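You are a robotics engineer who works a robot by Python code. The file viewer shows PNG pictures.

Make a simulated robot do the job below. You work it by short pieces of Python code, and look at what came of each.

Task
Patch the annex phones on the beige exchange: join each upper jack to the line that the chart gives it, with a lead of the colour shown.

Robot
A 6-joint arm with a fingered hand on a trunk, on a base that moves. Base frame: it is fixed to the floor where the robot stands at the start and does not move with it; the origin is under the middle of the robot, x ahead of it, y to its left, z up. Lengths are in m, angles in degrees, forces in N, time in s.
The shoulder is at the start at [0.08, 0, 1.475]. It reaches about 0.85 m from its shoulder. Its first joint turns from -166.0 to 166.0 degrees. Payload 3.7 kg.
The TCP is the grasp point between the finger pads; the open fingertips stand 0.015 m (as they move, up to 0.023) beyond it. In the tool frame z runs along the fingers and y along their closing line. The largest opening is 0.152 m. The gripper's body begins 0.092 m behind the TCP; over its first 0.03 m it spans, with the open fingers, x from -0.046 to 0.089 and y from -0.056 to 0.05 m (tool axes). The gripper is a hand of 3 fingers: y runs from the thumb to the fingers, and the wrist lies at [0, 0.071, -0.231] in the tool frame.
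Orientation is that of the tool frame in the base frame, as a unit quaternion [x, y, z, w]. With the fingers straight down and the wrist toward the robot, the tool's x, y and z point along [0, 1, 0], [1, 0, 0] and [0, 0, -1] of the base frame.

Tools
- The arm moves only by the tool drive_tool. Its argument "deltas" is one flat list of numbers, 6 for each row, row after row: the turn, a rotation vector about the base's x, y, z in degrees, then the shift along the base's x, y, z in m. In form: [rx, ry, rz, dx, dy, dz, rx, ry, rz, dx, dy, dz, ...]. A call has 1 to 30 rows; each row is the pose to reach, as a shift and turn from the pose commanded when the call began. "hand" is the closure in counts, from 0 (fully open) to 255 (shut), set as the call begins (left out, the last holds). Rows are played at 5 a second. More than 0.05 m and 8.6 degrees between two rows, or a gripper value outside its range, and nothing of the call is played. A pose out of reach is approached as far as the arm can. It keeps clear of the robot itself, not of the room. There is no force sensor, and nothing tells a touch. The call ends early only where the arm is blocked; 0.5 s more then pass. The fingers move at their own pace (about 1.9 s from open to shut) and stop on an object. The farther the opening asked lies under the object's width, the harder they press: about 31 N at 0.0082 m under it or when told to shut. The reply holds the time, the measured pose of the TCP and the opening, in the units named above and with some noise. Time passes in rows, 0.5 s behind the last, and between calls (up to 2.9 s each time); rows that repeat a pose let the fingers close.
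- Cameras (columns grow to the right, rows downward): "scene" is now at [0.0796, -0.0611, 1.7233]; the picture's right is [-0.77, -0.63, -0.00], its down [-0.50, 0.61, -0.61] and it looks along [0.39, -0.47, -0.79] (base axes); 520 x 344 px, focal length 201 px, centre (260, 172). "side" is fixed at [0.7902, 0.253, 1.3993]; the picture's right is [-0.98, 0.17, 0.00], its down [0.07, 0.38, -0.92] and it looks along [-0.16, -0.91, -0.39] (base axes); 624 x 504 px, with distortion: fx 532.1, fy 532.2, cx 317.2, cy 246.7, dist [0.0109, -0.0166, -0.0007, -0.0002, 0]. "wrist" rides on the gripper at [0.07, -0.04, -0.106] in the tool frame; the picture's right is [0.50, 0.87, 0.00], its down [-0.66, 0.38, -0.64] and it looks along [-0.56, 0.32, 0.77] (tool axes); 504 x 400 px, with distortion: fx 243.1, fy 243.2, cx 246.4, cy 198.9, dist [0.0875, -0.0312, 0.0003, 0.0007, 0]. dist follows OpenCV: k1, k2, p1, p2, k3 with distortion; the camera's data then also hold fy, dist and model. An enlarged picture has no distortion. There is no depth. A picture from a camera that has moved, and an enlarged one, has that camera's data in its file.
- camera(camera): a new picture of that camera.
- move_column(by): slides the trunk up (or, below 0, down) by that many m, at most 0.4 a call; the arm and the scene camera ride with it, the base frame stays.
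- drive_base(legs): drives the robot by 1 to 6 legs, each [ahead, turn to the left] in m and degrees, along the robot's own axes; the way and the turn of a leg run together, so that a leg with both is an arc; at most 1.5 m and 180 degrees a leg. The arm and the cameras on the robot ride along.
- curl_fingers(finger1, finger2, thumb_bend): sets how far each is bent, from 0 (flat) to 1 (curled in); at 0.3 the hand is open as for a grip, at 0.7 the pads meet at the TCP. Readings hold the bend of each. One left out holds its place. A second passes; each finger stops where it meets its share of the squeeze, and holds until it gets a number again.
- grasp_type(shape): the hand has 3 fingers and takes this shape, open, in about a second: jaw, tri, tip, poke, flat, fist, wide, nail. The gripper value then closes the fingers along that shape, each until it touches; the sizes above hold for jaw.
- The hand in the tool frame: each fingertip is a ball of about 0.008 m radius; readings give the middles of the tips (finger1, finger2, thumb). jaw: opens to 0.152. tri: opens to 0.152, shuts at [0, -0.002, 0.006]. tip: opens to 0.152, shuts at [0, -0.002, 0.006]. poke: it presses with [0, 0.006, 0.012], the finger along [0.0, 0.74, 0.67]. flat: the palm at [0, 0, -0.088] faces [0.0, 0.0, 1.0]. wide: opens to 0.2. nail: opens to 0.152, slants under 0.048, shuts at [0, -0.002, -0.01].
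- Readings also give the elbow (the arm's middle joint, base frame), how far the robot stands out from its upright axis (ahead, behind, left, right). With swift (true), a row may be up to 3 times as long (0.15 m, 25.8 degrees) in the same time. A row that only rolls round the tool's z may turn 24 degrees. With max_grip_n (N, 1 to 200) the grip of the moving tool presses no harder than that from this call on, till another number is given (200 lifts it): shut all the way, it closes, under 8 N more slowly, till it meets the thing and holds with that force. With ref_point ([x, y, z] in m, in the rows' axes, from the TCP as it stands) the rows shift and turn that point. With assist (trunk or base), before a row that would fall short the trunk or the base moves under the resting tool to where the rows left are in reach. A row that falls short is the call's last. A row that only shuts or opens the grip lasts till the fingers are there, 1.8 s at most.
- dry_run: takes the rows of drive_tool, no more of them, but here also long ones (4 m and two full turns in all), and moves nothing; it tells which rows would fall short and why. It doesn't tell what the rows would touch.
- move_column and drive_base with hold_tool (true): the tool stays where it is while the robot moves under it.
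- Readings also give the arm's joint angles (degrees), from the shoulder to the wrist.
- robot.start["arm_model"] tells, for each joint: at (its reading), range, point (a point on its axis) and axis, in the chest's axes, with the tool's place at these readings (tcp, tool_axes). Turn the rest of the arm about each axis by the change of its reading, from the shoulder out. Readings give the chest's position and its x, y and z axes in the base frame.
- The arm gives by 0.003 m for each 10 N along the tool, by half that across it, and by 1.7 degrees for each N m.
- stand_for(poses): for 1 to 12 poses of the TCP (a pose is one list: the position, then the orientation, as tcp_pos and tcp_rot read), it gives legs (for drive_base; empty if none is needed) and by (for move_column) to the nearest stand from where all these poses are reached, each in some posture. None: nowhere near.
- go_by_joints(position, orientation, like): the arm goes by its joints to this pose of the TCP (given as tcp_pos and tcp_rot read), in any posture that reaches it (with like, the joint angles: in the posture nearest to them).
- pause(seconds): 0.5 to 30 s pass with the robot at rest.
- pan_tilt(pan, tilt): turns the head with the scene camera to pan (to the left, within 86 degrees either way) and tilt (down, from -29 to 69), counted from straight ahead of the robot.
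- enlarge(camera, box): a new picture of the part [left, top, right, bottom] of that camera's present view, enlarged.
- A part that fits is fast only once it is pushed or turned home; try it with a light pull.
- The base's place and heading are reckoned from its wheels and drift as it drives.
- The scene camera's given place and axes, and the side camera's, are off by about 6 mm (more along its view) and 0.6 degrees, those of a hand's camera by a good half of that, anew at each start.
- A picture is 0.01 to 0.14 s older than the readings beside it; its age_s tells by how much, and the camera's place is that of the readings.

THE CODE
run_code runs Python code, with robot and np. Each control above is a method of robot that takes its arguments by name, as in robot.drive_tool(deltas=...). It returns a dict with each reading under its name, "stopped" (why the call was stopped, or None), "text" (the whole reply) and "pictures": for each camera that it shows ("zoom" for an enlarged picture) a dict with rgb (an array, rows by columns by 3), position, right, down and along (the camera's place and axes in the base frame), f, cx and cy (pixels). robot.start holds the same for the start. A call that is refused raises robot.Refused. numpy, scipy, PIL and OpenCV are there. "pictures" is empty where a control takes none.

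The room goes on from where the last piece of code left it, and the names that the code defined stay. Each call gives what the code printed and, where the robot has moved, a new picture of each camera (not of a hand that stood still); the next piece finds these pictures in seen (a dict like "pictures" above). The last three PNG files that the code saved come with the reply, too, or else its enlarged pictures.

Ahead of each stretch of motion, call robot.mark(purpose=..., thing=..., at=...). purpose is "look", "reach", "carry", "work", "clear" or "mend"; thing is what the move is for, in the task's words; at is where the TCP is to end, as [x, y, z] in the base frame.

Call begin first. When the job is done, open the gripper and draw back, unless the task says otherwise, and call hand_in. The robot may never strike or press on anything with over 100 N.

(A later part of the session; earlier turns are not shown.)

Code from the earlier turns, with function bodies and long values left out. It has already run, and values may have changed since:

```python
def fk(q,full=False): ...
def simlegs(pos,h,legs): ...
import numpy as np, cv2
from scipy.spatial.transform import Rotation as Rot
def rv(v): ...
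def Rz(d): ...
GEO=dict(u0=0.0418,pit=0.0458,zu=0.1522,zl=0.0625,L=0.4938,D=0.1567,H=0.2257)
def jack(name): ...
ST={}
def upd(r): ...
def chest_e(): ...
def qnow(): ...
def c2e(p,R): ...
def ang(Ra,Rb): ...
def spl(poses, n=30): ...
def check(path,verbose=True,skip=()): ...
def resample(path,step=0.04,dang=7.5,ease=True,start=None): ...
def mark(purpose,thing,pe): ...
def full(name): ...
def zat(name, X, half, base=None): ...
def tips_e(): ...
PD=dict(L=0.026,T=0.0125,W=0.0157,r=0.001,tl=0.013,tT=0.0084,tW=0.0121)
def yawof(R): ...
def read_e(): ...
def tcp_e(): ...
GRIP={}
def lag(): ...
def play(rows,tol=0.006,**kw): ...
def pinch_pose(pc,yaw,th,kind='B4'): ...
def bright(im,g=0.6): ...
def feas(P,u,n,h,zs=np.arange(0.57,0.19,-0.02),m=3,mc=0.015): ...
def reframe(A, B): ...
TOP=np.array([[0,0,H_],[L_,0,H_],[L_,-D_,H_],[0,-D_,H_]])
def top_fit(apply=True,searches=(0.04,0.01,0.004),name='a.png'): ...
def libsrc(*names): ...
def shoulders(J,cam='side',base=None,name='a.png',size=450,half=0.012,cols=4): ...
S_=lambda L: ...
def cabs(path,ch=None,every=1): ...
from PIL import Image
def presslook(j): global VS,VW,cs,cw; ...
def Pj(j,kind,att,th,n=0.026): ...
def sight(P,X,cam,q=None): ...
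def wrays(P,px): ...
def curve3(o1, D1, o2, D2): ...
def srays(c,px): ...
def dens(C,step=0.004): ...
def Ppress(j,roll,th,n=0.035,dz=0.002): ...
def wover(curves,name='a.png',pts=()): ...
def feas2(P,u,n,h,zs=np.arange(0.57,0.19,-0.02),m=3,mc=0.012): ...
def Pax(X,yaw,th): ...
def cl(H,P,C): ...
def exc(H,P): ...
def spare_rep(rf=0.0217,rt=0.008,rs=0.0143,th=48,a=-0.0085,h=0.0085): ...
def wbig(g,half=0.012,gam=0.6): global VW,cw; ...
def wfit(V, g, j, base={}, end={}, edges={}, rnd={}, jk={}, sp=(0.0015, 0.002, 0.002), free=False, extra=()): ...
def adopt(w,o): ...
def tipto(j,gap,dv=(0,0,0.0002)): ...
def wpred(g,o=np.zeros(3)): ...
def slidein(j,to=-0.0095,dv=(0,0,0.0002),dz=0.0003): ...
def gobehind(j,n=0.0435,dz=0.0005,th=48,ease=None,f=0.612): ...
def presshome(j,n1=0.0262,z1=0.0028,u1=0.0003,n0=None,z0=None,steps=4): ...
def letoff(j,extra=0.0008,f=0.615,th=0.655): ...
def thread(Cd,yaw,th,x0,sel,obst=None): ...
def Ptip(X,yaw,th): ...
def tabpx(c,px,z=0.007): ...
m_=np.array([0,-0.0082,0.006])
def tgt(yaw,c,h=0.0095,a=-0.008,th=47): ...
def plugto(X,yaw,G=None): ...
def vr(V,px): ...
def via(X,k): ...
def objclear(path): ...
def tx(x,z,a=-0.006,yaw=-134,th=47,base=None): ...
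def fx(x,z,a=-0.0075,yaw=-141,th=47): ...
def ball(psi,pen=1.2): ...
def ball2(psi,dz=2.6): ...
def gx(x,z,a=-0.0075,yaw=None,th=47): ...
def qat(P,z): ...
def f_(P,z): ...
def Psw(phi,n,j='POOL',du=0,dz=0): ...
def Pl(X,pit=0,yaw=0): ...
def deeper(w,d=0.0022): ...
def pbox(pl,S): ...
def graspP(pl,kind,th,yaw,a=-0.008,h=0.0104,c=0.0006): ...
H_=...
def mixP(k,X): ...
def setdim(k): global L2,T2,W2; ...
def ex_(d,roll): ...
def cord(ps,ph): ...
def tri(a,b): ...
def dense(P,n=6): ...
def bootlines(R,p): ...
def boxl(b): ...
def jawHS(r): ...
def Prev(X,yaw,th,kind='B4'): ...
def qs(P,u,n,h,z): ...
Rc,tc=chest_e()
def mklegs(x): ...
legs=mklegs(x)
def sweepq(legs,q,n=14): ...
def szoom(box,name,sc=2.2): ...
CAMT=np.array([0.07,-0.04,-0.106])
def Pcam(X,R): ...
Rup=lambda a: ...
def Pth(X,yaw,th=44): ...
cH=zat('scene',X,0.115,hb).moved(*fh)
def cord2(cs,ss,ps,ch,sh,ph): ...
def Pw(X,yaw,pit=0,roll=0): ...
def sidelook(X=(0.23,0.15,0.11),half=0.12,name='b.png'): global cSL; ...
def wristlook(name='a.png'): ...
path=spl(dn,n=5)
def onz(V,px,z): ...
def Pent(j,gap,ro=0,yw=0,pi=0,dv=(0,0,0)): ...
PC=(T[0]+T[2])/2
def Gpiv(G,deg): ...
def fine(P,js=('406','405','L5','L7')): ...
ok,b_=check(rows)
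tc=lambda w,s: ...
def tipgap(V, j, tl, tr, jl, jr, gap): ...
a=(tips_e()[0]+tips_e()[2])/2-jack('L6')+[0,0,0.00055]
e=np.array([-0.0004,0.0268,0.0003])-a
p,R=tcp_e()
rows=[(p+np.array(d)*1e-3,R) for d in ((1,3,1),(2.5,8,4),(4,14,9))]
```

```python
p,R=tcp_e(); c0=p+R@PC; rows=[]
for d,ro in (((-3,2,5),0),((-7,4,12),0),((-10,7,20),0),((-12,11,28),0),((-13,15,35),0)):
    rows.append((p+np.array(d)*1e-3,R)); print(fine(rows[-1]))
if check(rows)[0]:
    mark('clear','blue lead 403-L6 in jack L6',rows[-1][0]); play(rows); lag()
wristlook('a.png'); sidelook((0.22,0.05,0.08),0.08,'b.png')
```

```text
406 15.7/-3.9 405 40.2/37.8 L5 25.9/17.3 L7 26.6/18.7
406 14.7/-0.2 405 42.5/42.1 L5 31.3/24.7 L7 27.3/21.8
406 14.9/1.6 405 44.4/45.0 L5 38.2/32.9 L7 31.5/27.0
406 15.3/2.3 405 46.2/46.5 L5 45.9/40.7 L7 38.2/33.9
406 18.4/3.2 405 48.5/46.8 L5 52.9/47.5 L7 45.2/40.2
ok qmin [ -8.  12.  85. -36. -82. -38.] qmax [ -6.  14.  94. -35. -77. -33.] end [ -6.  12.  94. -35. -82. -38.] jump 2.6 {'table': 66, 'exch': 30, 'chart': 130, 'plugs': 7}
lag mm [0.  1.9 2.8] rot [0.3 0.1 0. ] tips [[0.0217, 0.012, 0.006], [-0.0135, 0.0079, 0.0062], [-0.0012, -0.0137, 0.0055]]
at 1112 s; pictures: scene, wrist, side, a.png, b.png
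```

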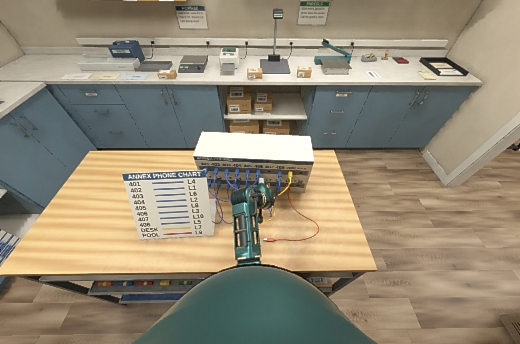

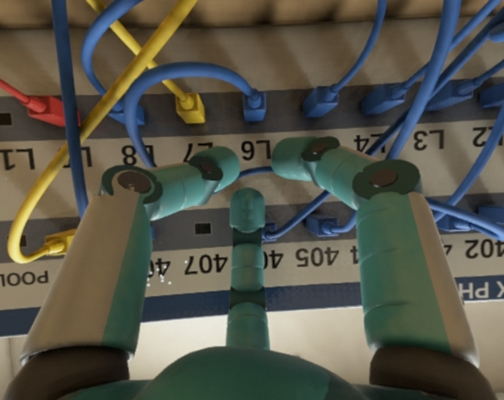

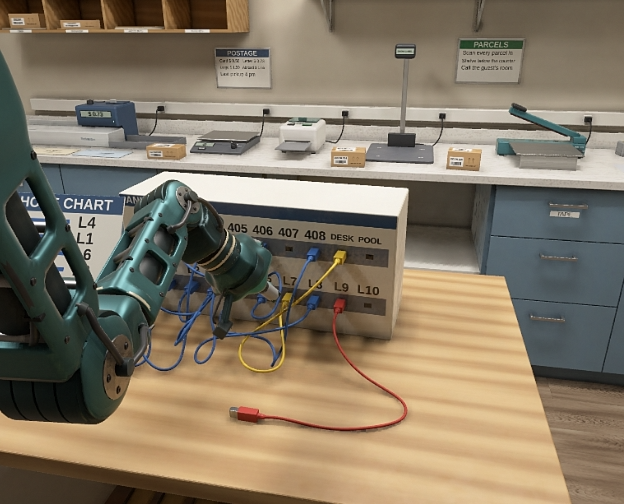

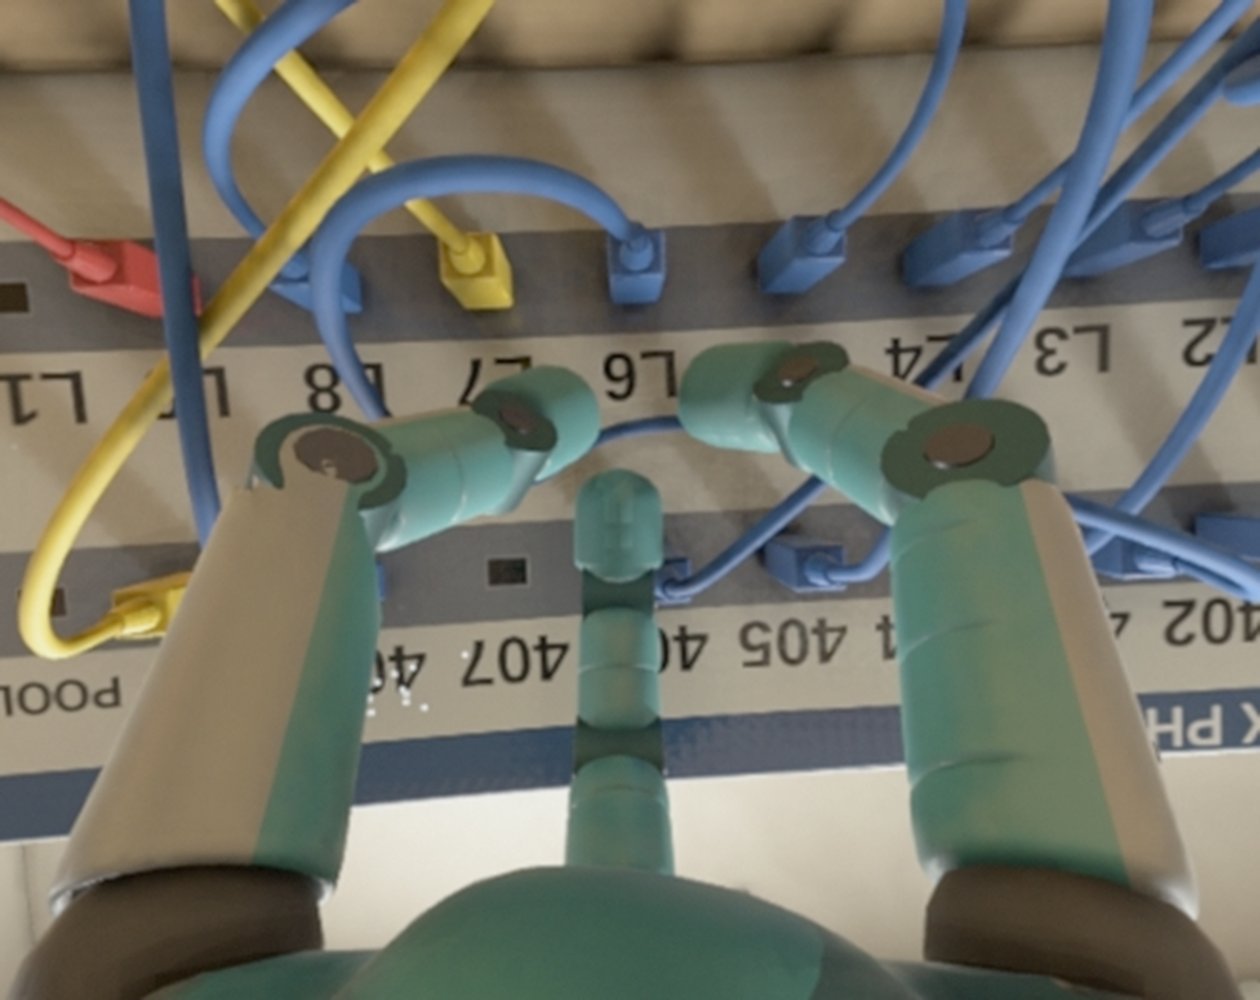

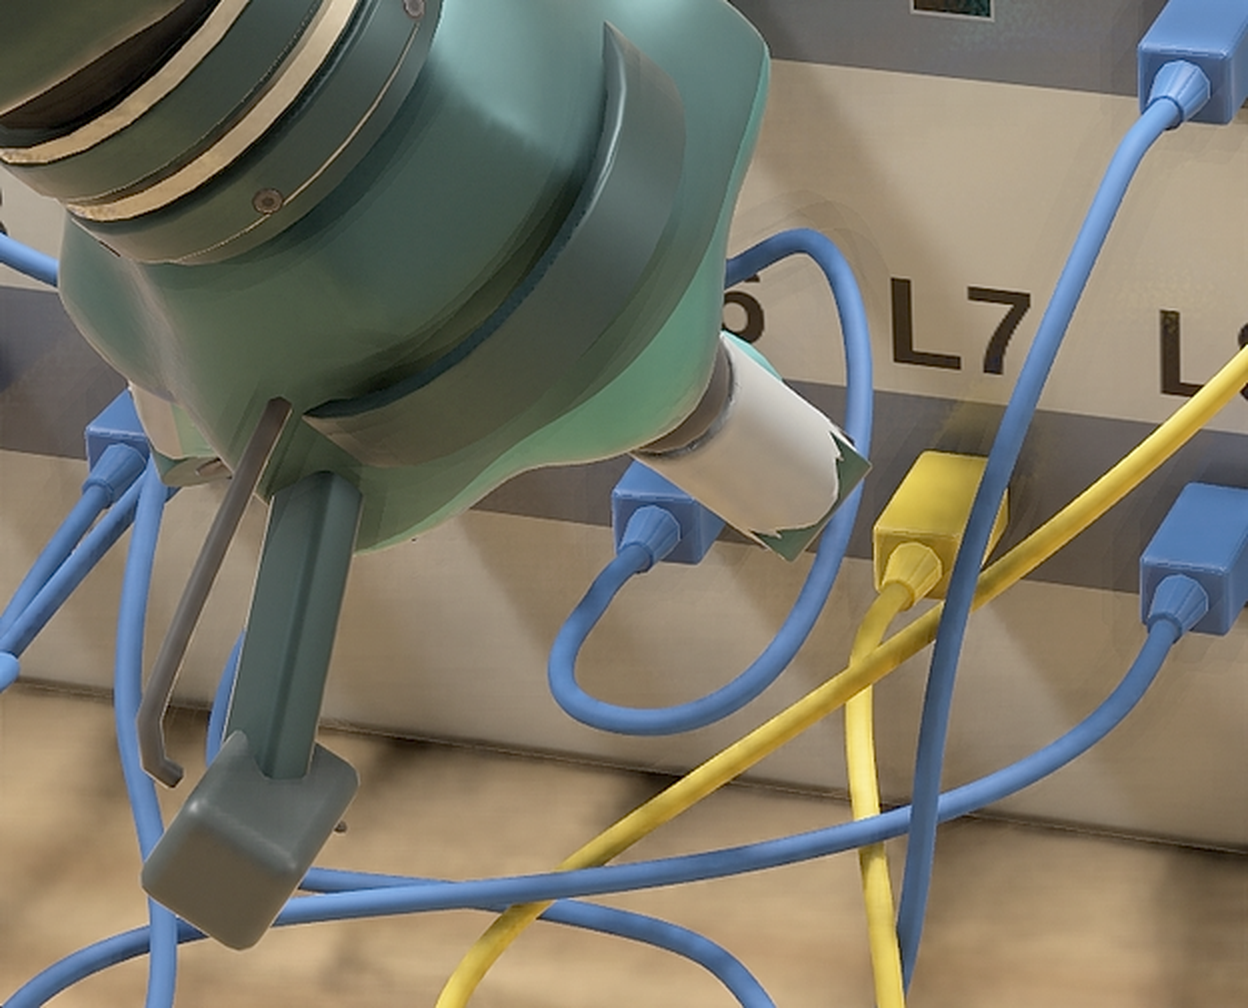

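```python
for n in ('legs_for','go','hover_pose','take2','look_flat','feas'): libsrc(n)
qT=np.array([-7,14,121,-14,-92,-45.]); PT=c2e(*fk(qT)); p,R=tcp_e(); print('travel tcp',PT[0],'cam',PT[0]+PT[1]@CAMT,'turn',ang(PT[1],R))
path=spl([(p+[0,0.035,0.018],R),(p+[0.0,0.085,0.06],rv(Rot.from_matrix(PT[1]@R.T).as_rotvec()*0.25)@R),PT]); rows=resample(path,step=0.035); ok,b_=check(rows); print(cabs(rows)); sweepq(legs,qT)
Rc,tc=chest_e(); print(simlegs(tc[:2],yawof(Rc),legs))
if ok:
    mark('reach','blue lead 407-L10 behind the exchange',np.array([0.29,-0.256,0.011])); play(rows); lag()
    shoulders(['L6','403','406','L5','L7','405','L8','DESK'],name='a.png',size=350); sidelook((0.25,0.08,0.08),0.16,'b.png')
```

```text
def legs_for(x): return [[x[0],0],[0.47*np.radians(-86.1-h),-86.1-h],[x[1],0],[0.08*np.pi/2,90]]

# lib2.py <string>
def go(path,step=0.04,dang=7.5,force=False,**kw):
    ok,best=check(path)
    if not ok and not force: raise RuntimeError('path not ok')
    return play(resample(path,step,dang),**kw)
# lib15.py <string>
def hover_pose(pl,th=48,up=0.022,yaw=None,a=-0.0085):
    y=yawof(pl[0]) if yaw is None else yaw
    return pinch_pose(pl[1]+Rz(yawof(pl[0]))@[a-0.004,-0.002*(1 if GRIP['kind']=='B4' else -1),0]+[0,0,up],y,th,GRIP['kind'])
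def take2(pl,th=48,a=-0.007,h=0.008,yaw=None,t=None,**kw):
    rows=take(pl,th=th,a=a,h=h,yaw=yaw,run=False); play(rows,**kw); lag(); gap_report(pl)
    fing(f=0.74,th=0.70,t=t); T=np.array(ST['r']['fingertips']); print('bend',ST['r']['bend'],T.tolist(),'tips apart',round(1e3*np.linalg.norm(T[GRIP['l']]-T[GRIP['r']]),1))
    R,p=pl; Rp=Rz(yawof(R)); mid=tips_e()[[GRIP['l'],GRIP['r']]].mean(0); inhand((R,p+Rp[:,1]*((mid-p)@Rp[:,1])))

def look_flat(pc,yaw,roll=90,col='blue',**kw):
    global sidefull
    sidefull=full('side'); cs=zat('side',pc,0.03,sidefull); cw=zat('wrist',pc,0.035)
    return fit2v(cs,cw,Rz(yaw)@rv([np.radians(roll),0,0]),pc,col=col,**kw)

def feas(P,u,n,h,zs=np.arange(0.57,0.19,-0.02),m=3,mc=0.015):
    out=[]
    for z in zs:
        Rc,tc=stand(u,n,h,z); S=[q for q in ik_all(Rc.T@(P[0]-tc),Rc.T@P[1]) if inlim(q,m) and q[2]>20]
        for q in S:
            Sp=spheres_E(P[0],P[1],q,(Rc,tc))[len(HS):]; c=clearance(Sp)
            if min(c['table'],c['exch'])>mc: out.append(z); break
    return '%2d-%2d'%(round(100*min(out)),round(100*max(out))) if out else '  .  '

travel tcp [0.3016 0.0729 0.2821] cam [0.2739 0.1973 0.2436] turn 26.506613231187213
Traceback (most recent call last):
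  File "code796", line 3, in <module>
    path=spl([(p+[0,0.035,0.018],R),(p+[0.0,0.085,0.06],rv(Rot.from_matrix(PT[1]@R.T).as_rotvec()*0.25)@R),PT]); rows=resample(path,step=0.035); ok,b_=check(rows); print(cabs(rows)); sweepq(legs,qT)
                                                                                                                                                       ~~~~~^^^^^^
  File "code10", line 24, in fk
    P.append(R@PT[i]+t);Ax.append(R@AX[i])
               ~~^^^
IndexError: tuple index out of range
at 1112 s; pictures: none, as the robot has not moved
```

```python
Ptrav=PT; am=robot.start['arm_model']
import glob,re
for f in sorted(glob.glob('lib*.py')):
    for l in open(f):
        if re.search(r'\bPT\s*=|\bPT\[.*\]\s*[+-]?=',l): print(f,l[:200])
PT=np.array(am['point'])[[0,1,3,4,5,6]]
Pm=c2e(*fk(qnow())); print('model-reading mm',(Pm[0]-read_e()[0])*1e3,ang(Pm[1],read_e()[1]),'travel again',(c2e(*fk(qT))[0]-Ptrav[0])*1e3)
if np.linalg.norm(c2e(*fk(qT))[0]-Ptrav[0])<1e-4:
    ok,b_=check(rows); print(cabs(rows)); sweepq(legs,qT); Rc,tc=chest_e(); print(simlegs(tc[:2],yawof(Rc),legs))
    if ok:
        mark('reach','blue lead 407-L10 behind the exchange',np.array([0.29,-0.256,0.011])); play(rows); lag()
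        shoulders(['L6','403','406','L5','L7','405','L8','DESK'],name='a.png',size=350); sidelook((0.25,0.08,0.08),0.16,'b.png')
```

```text
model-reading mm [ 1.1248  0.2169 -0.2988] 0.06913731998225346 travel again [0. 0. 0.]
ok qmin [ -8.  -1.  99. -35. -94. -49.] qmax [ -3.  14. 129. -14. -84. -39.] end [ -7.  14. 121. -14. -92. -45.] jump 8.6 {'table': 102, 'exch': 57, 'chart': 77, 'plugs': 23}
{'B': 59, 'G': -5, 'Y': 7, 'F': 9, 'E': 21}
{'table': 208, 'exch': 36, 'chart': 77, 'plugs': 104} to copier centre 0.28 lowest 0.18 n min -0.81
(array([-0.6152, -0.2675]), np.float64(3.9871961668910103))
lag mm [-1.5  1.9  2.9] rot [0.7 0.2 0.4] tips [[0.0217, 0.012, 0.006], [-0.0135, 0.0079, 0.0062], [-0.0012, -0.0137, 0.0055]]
at 1115 s; pictures: scene, wrist, side, a.png, b.png
```

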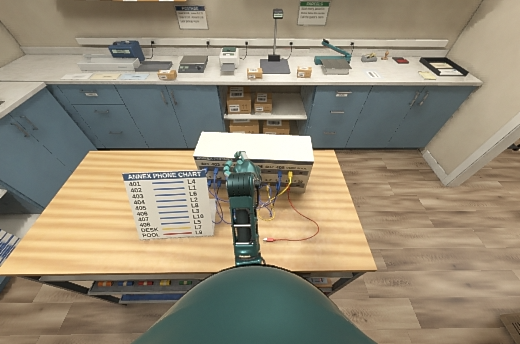

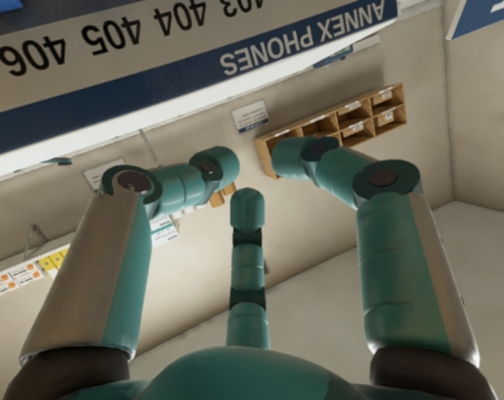

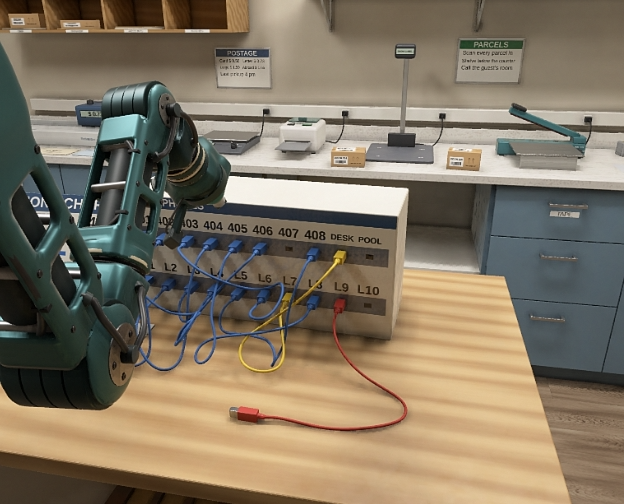

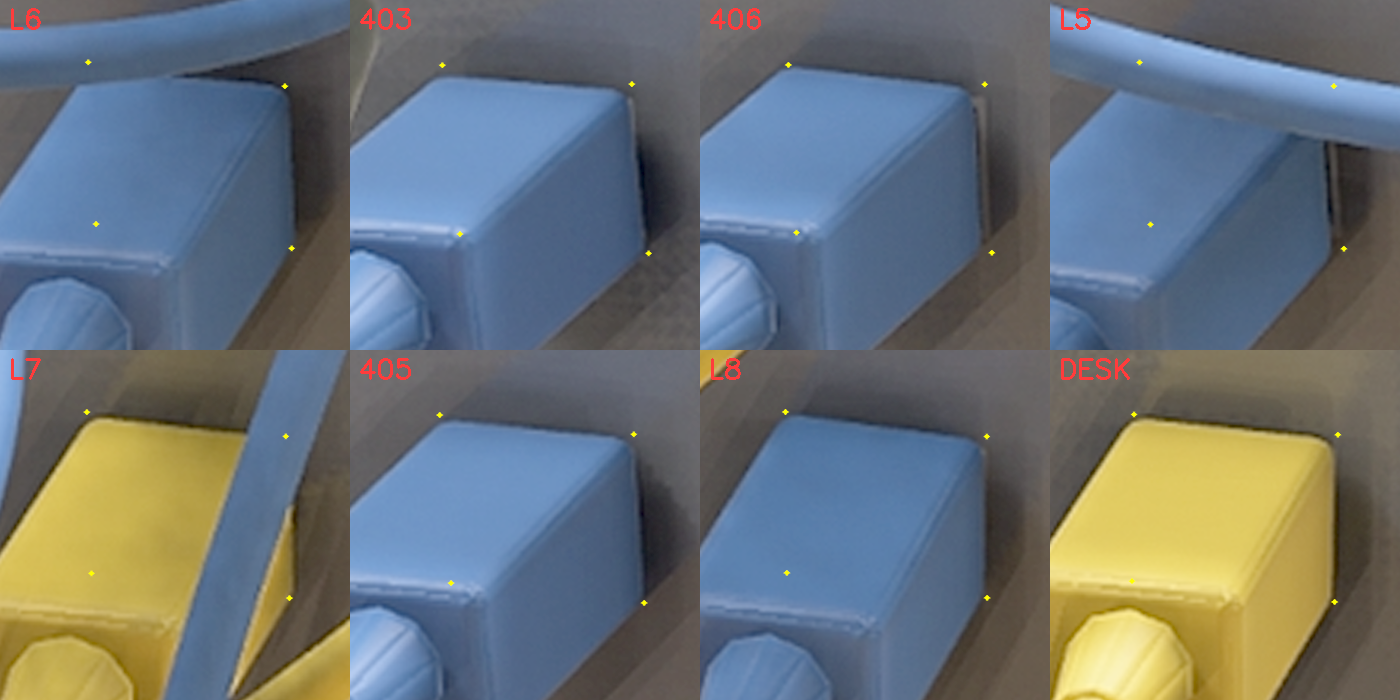

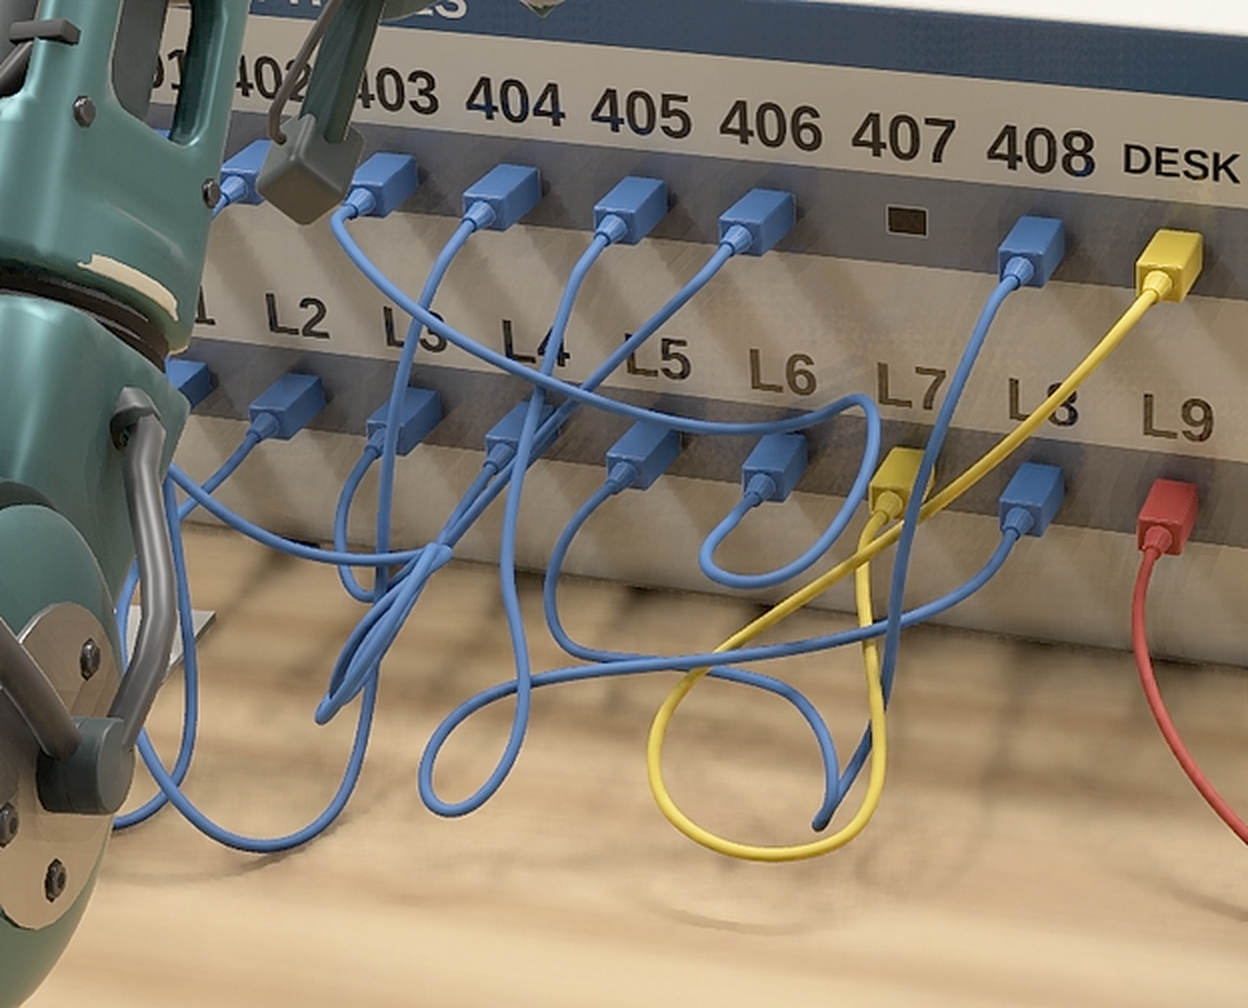

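```python
FRONT=chest_e(); FRONTq=qnow().copy(); print(FRONT[1],yawof(FRONT[0]))
Rc,tc=chest_e(); L=[[float(round(a,4)),float(round(b,2))] for a,b in legs]; print(L)
r=upd(robot.drive_base(legs=L)); ST['cmd']=read_e(); Rc,tc=chest_e(); print(tc,yawof(Rc),r['text'][:300])
```

```text
[0.1928 0.6758 0.5681] -86.82116214339695
[[-0.15, 0.0], [0.0, -90.0], [0.4753, 0.0], [0.743, 90.6], [0.4931, 0.0], [0.126, 90.22]]
[-0.5805 -0.2981  0.5687] 9.635174109515349 time_s: 1133.0
tcp_pos: [0.4448, -0.5299, 1.1883]
tcp_rot: [0.317, 0.748, 0.271, 0.516]
gripper_width: 0.0183
shape: fingers
bend: [0.62, 0.66, 0.67]
fingertips: [[0.0217, 0.012, 0.006], [-0.0135, 0.0079, 0.0062], [-0.0012, -0.0137, 0.0055]]
joint angles: [-6.9, 14.5, 0.0, 121.8, -13.7, -93.8, -45.8
at 1133 s; pictures: scene, wrist, side
```

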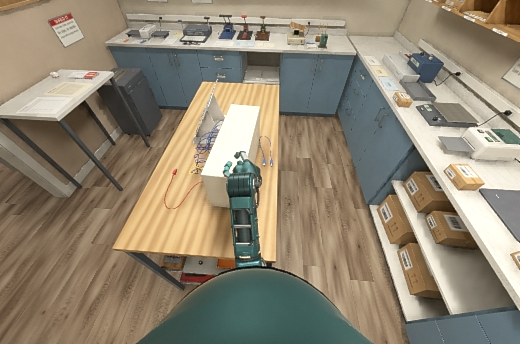

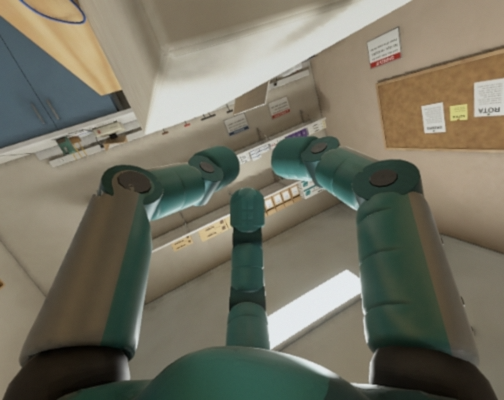

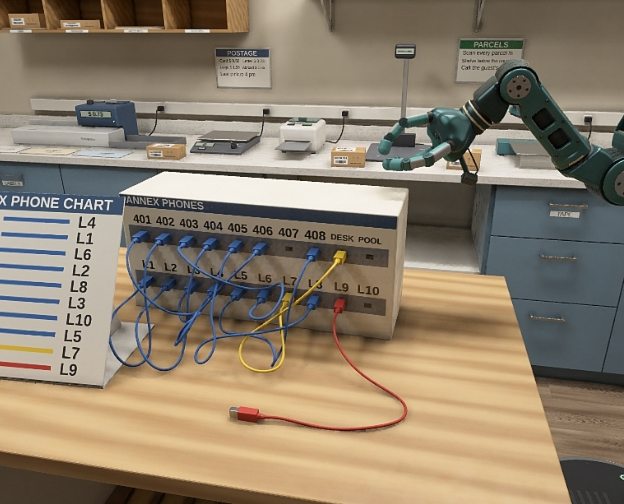

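```python
b=full('scene')
A_=[tabpx(b,(113,250),0),tabpx(b,(277,260),0),tabpx(b,(231,104.5),H_),tabpx(b,(259,107),H_),tabpx(b,(201,176),H_)]; B_=[(-0.247,0.335),(-0.202,-0.312),(0.494,0),(0.494,-0.157),(0,0)]
reframe(A_,B_); top_fit(searches=(0.015,0.006,0.003))
b=full('scene'); cH=zat('scene',[0.40,-0.23,0.005],0.16,b); Image.fromarray(bright(cH.rgb,0.8)).resize((1300,860),Image.LANCZOS).save('b.png'); print(cH.rgb.shape, ST['r']['stands out'])
```

```text
Traceback (most recent call last):
  File "code800", line 2, in <module>
    A_=[tabpx(b,(113,250),0),tabpx(b,(277,260),0),tabpx(b,(231,104.5),H_),tabpx(b,(259,107),H_),tabpx(b,(201,176),H_)]; B_=[(-0.247,0.335),(-0.202,-0.312),(0.494,0),(0.494,-0.157),(0,0)]
                                                  ~~~~~^^^^^^^^^^^^^^^^^^
  File "code588", line 2, in tabpx
    o,d=c.ray(float(px[0]),float(px[1])); o=np.ravel(o); d=np.ravel(d); return o+d*(z-o[2])/d[2]
                                                                                 ~^^~~~~~~~
ValueError: operands could not be broadcast together with shapes (3,) (47,4)
at 1133 s; pictures: none, as the robot has not moved
```

```python
H_=GEO['H']; print(H_,np.array(TOP).round(3).tolist())
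A_=[tabpx(b,(113,250),0),tabpx(b,(277,260),0),tabpx(b,(231,104.5),H_),tabpx(b,(259,107),H_),tabpx(b,(201,176),H_)]; B_=[(-0.247,0.335),(-0.202,-0.312),(0.494,0),(0.494,-0.157),(0,0)]
reframe(A_,B_); top_fit(searches=(0.015,0.006,0.003))
b=full('scene'); cH=zat('scene',[0.40,-0.23,0.005],0.16,b); Image.fromarray(bright(cH.rgb,0.8)).resize((1300,860),Image.LANCZOS).save('b.png'); print(cH.rgb.shape, ST['r']['stands out'])
```

```text
0.2257 [[0.0, 0.0, 0.226], [0.494, 0.0, 0.226], [0.494, -0.157, 0.226], [0.0, -0.157, 0.226]]
reframe -2.34 res [[ 0.0041 -0.0017]
 [ 0.0033 -0.0013]
 [-0.0006 -0.0029]
 [-0.0034  0.0032]
 [-0.0035  0.0026]]
top: n 65 med 0.2 shift mm [  3.2 -13.3  -1.3] yaw 0.86
chest [-0.5593 -0.293   0.5687] 8.15 to edge 0.356
(344, 520, 3) [0.63, 0.268, 0.304, 0.304]
at 1133 s; pictures: a.png, b.png
```

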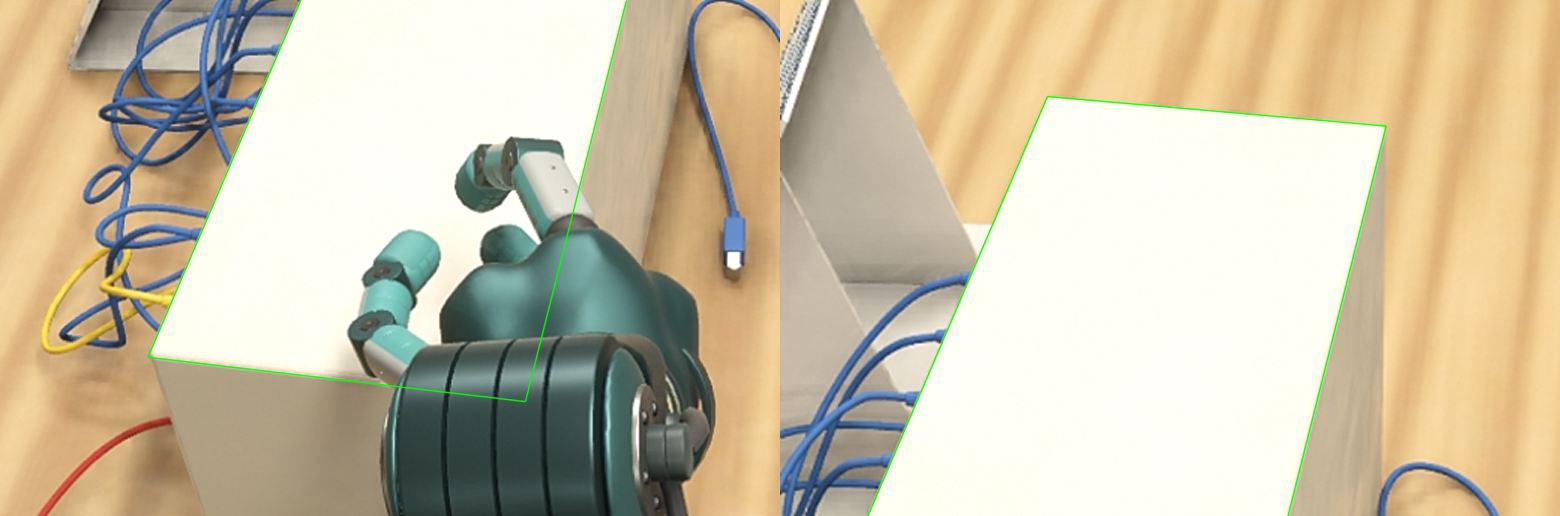

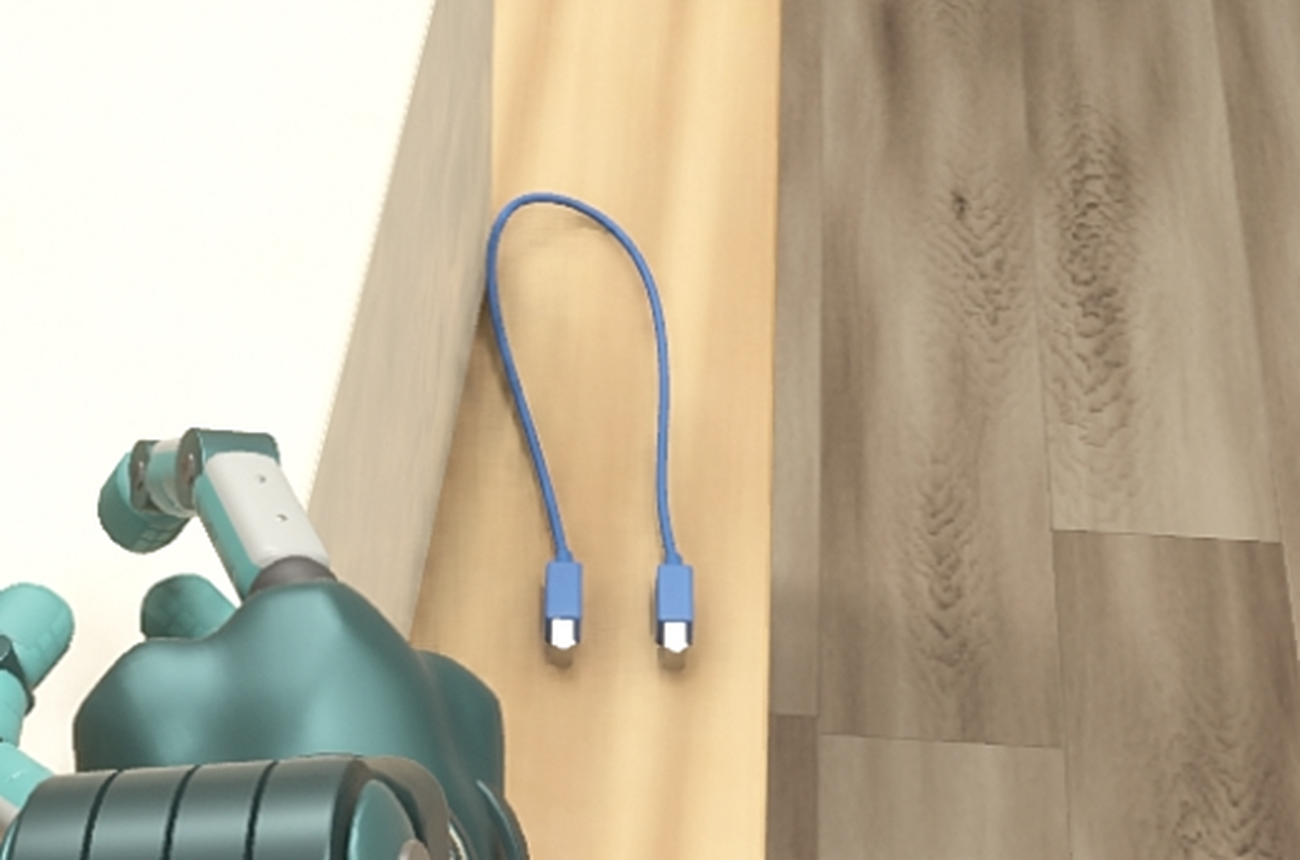

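```python
sc=2.5
def px2(px,z=0.0143): return tabpx(cH,(px[0]/sc,px[1]/sc),z)
for nm,(rear,front) in (('H2',((564,561),(563,617))),('H1',((675,565),(675,620)))):
    a_,b_=px2(rear),px2(front); print(nm,((a_+b_)/2).round(4),'len',np.linalg.norm(a_-b_).round(4),'yaw',np.degrees(np.arctan2(*(b_-a_)[[1,0]])).round(1))
    if nm=='H1': XH1=(a_+b_)/2; YH1=np.degrees(np.arctan2(*(b_-a_)[[1,0]]))
    else: XH2=(a_+b_)/2
C_=np.array([px2(q,0.003) for q in [(562,548),(520,400),(492,280),(505,215),(545,198),(610,222),(655,300),(665,420),(672,550)]]); print('cord length',np.linalg.norm(np.diff(C_,axis=0),axis=1).sum(),'edge',px2((773,600),0))
Rc,tc=chest_e(); h0=yawof(Rc)
for ah in (0,0.03,0.055):
    u1,n1=tc[:2]+ah*np.array([np.cos(np.radians(h0)),np.sin(np.radians(h0))]); s='ahead %.3f pick'%ah
    for y,th in ((5,48),(5,55),(-5,48),(15,48)): s+=' '+feas2(pinch_pose([XH1[0],XH1[1],0.0105],y,th),u1,n1,h0)
    s+=' | high'
    for X,y in (((0.0,-0.25,0.45),5),((-0.1,-0.1,0.45),5),((-0.1,-0.03,0.42),0),((-0.1,0.2,0.25),30),((-0.12,0.28,0.15),60)): s+=' '+feas(pinch_pose(X,y,48),u1,n1,h0)
    s+=' | lay'
    for X,y in (((-0.16,0.08,0.0105),60),((-0.16,0.08,0.0105),80),((-0.15,0.03,0.0105),70),((-0.16,0.14,0.0105),70)): s+=' '+feas(pinch_pose(X,y,48),u1,n1,h0)
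    print(s)
```

```text
H2 [ 0.3046 -0.2091  0.0143] len 0.0273 yaw -173.6
H1 [ 0.3087 -0.2485  0.0143] len 0.0268 yaw -174.2
cord length 0.42426658949178314 edge [ 0.3237 -0.2833  0.    ]
ahead 0.000 pick   .  (43)   .  (43)   .  (29)   .  (52) | high   .     .     .     .   35-57 | lay 37-57 35-57 35-57 33-57
ahead 0.030 pick   .  (43) 21-31(43)   .  (29)   .  (52) | high   .     .     .     .   39-57 | lay 39-57 35-57 37-57 35-57
ahead 0.055 pick 21-33(43) 21-39(43)   .  (29) 21-35(52) | high   .     .     .     .   43-57 | lay 39-57 37-57 37-57 37-57
at 1133 s; pictures: none, as the robot has not moved
```

```python
import time
import inspect
for cam in ['scene','side']:
    r=robot.camera(camera=cam)
    from PIL import Image
    im=Image.fromarray(r['pictures'][cam]['rgb']); im=im.resize((im.width*2,im.height*2),Image.LANCZOS); im.save(cam+'.png')
print(tcp_e(), chest_e())
```

```text
(array([ 0.0309, -0.132 ,  0.2852]), array([[-0.5726, -0.1141,  0.8119],
       [ 0.5584,  0.6708,  0.4881],
       [-0.6003,  0.7328, -0.3204]])) (array([[ 0.9899, -0.1417,  0.0004],
       [ 0.1417,  0.9899,  0.    ],
       [-0.0004,  0.    ,  1.    ]]), array([-0.5593, -0.293 ,  0.5687]))
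at 1133 s; pictures: scene.png, side.png
```

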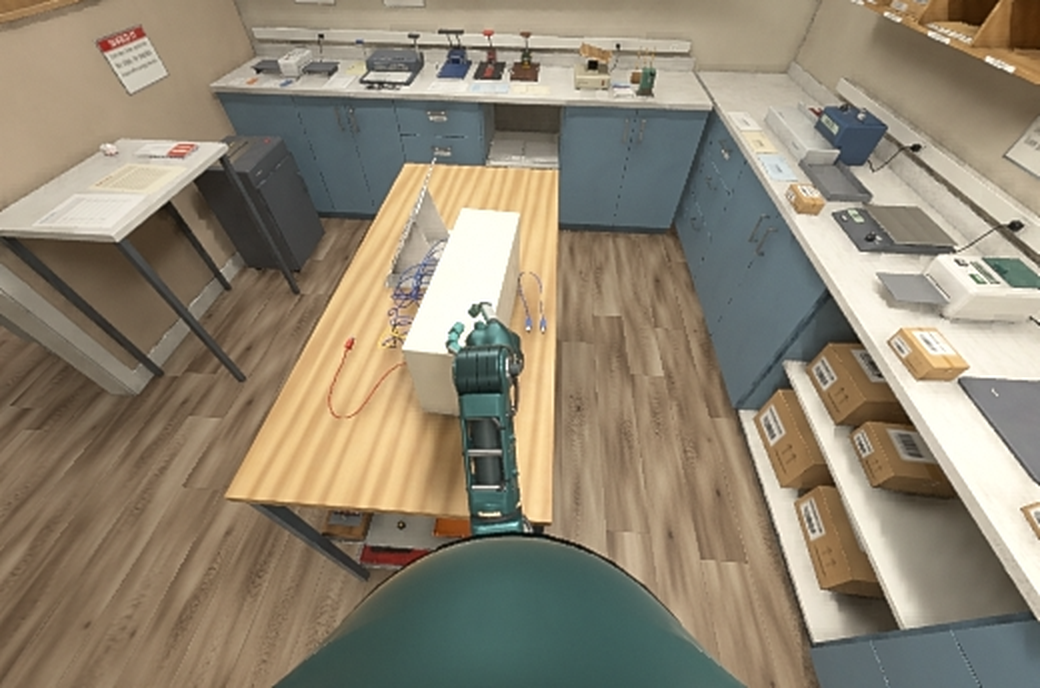

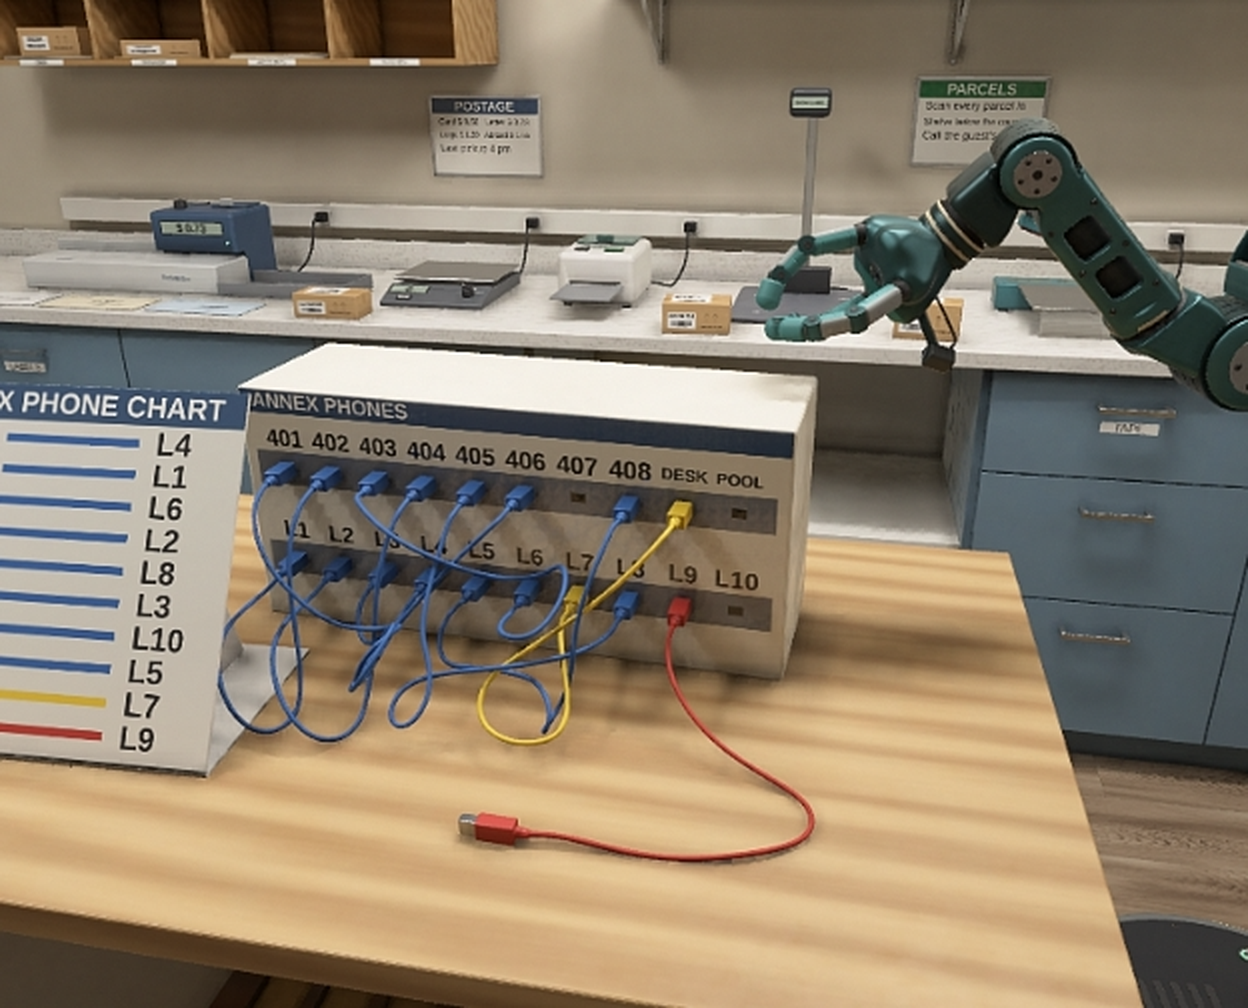

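```python
ST['what']='blue lead 407-L10'
ch=chest_e(); h0=np.degrees(np.arctan2(ch[0][1,0],ch[0][0,0])); pos2,_=simlegs(ch[1][:2],h0,[[0.055,0]]); print(pos2,h0)
plH1r=(Rz(6),np.array([XH1[0],XH1[1],PD['W']/2]))
print(PD)
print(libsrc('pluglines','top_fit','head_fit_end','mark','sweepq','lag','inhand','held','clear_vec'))
for X in [(0.3,-0.24,0.2),(0.2,-0.22,0.35),(0.1,-0.21,0.45),(0,-0.2,0.47),(-0.07,-0.15,0.47),(-0.08,-0.05,0.47),(-0.08,0.03,0.44),(-0.08,0.1,0.38),(-0.1,0.18,0.3),(-0.13,0.15,0.18),(-0.15,0.08,0.08)]:
    print(X)
    for th in (48,30,15,0):
        print('   th',th,[ (y,feas(Pth(X,y,48) if th==48 else (lambda R:(np.array(X)-R@m_,R))(Rz(y)@rv([0,np.radians(th-48),0])@Rz(-y)@Pth(X,y,48)[1]),pos2[0],pos2[1],h0)) for y in (0,20,40,60)])
```

```text
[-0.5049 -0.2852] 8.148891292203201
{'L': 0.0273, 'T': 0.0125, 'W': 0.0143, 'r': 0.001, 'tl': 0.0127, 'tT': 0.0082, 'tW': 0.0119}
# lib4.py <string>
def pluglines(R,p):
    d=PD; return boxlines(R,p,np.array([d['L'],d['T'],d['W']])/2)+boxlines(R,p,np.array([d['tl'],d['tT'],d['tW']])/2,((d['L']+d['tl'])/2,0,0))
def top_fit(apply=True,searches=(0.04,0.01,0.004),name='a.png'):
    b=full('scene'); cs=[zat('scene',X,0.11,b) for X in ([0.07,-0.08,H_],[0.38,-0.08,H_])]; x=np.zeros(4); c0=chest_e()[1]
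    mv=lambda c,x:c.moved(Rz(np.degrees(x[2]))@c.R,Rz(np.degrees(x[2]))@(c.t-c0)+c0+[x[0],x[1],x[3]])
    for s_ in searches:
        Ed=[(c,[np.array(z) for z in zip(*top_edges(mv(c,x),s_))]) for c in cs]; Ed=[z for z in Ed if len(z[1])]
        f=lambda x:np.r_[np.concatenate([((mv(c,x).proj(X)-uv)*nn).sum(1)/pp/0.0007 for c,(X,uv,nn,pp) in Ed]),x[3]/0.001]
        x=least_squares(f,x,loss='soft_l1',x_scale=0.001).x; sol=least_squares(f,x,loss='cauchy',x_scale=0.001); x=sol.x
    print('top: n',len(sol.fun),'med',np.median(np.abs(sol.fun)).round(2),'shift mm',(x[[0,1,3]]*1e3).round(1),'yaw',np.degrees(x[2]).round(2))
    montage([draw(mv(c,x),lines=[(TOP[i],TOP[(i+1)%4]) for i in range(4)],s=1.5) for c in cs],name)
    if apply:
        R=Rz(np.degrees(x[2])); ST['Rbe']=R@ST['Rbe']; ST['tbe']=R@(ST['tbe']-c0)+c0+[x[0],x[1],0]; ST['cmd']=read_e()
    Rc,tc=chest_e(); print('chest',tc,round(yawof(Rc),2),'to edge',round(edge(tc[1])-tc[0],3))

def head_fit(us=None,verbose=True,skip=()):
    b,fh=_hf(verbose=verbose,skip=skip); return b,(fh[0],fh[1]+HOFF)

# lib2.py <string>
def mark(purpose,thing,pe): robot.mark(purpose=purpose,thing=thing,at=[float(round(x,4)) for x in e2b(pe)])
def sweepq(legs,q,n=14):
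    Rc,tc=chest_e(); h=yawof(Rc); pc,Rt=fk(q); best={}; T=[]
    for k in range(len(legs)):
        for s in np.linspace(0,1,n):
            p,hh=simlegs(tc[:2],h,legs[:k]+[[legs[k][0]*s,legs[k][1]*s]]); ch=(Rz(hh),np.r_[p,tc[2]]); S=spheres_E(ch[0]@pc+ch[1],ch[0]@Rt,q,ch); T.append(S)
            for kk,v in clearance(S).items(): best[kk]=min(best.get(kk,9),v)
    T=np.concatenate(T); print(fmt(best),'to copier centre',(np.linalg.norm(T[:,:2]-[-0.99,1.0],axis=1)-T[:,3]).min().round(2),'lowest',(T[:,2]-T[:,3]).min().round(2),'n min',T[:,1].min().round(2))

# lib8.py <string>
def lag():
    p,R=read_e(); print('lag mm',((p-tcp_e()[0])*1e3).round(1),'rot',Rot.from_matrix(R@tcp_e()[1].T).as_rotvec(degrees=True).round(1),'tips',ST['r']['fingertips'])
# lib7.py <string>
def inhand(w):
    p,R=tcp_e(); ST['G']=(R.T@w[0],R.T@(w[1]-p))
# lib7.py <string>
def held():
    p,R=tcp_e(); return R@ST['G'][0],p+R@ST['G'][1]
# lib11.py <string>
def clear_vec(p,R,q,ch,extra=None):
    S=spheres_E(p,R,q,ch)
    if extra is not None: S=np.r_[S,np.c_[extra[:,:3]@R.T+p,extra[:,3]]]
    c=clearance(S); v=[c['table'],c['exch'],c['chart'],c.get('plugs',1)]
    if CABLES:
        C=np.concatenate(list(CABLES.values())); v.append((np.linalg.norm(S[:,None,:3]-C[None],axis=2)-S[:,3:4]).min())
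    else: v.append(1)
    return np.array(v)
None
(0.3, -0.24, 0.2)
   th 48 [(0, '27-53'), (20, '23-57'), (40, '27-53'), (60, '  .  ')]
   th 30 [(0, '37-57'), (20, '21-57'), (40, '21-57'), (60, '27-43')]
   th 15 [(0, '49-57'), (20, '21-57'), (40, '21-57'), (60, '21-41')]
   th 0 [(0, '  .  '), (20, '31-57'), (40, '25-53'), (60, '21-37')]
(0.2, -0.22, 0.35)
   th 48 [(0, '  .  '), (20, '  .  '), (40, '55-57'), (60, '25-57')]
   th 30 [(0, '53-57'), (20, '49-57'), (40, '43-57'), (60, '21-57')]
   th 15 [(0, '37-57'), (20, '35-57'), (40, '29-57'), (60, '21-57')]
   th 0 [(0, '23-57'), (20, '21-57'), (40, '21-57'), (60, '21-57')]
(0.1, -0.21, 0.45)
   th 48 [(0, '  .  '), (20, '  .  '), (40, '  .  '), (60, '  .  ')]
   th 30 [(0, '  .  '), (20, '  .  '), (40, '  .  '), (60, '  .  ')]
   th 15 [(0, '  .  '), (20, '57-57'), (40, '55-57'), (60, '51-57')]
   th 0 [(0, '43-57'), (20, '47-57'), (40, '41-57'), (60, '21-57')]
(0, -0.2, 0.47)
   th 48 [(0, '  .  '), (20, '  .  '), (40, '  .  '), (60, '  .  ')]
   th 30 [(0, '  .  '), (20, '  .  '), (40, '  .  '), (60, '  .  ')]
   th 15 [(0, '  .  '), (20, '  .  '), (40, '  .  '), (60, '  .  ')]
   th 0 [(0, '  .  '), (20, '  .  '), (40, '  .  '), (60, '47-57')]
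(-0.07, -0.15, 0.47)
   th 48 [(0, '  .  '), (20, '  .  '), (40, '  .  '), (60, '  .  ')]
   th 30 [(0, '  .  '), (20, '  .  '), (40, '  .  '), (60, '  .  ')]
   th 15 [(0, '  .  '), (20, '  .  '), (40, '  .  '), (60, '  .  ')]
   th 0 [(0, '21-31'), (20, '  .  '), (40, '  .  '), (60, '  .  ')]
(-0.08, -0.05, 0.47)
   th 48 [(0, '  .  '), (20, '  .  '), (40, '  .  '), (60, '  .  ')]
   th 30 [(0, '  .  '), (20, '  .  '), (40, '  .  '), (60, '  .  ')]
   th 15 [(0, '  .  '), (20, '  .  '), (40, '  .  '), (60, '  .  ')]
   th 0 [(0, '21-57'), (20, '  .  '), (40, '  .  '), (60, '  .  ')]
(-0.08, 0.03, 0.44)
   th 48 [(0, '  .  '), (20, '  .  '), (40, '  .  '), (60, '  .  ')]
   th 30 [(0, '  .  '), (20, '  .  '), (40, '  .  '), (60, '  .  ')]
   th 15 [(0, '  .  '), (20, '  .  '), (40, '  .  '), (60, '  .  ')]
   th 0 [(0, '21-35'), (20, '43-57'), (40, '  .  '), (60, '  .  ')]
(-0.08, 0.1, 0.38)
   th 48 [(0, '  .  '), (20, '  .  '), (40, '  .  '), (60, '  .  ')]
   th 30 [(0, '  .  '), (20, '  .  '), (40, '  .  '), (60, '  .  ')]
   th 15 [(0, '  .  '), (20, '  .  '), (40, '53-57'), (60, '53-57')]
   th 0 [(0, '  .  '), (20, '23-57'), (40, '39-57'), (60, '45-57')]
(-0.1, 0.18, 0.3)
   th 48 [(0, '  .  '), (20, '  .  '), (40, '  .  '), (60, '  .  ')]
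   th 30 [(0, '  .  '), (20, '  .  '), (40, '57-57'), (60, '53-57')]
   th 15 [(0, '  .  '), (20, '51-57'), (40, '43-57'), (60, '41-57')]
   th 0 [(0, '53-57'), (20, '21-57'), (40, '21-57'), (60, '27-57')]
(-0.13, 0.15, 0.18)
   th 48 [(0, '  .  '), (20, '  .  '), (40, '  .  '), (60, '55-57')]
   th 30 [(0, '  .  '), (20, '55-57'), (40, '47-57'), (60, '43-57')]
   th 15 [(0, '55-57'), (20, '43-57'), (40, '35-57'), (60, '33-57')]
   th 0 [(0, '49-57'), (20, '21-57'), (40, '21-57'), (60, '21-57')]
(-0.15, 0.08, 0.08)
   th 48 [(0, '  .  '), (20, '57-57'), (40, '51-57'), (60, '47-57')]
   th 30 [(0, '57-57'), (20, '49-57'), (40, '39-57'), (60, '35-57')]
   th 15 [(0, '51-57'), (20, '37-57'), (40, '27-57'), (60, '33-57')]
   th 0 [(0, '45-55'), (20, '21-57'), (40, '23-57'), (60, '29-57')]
at 1133 s; pictures: none, as the robot has not moved
```

```python
mark('reach','blue lead 407-L10',[XH1[0],XH1[1],0.012])
upd(robot.drive_base(legs=[[0.055,0]])); ST['cmd']=read_e(); print(ST['r']['stopped'])
top_fit()
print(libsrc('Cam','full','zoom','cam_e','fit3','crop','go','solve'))
print(GRIP)
```

```text
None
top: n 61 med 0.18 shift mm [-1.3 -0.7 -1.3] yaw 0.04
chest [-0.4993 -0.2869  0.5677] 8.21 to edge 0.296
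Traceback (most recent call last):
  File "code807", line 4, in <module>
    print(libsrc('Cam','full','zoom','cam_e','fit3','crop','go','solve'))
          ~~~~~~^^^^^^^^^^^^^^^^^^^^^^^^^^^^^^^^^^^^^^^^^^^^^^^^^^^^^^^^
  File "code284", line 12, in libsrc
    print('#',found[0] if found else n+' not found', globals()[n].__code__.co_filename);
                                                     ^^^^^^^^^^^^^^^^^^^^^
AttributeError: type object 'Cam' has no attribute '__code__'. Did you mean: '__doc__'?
at 1134 s; pictures: scene, wrist, side, a.png
```

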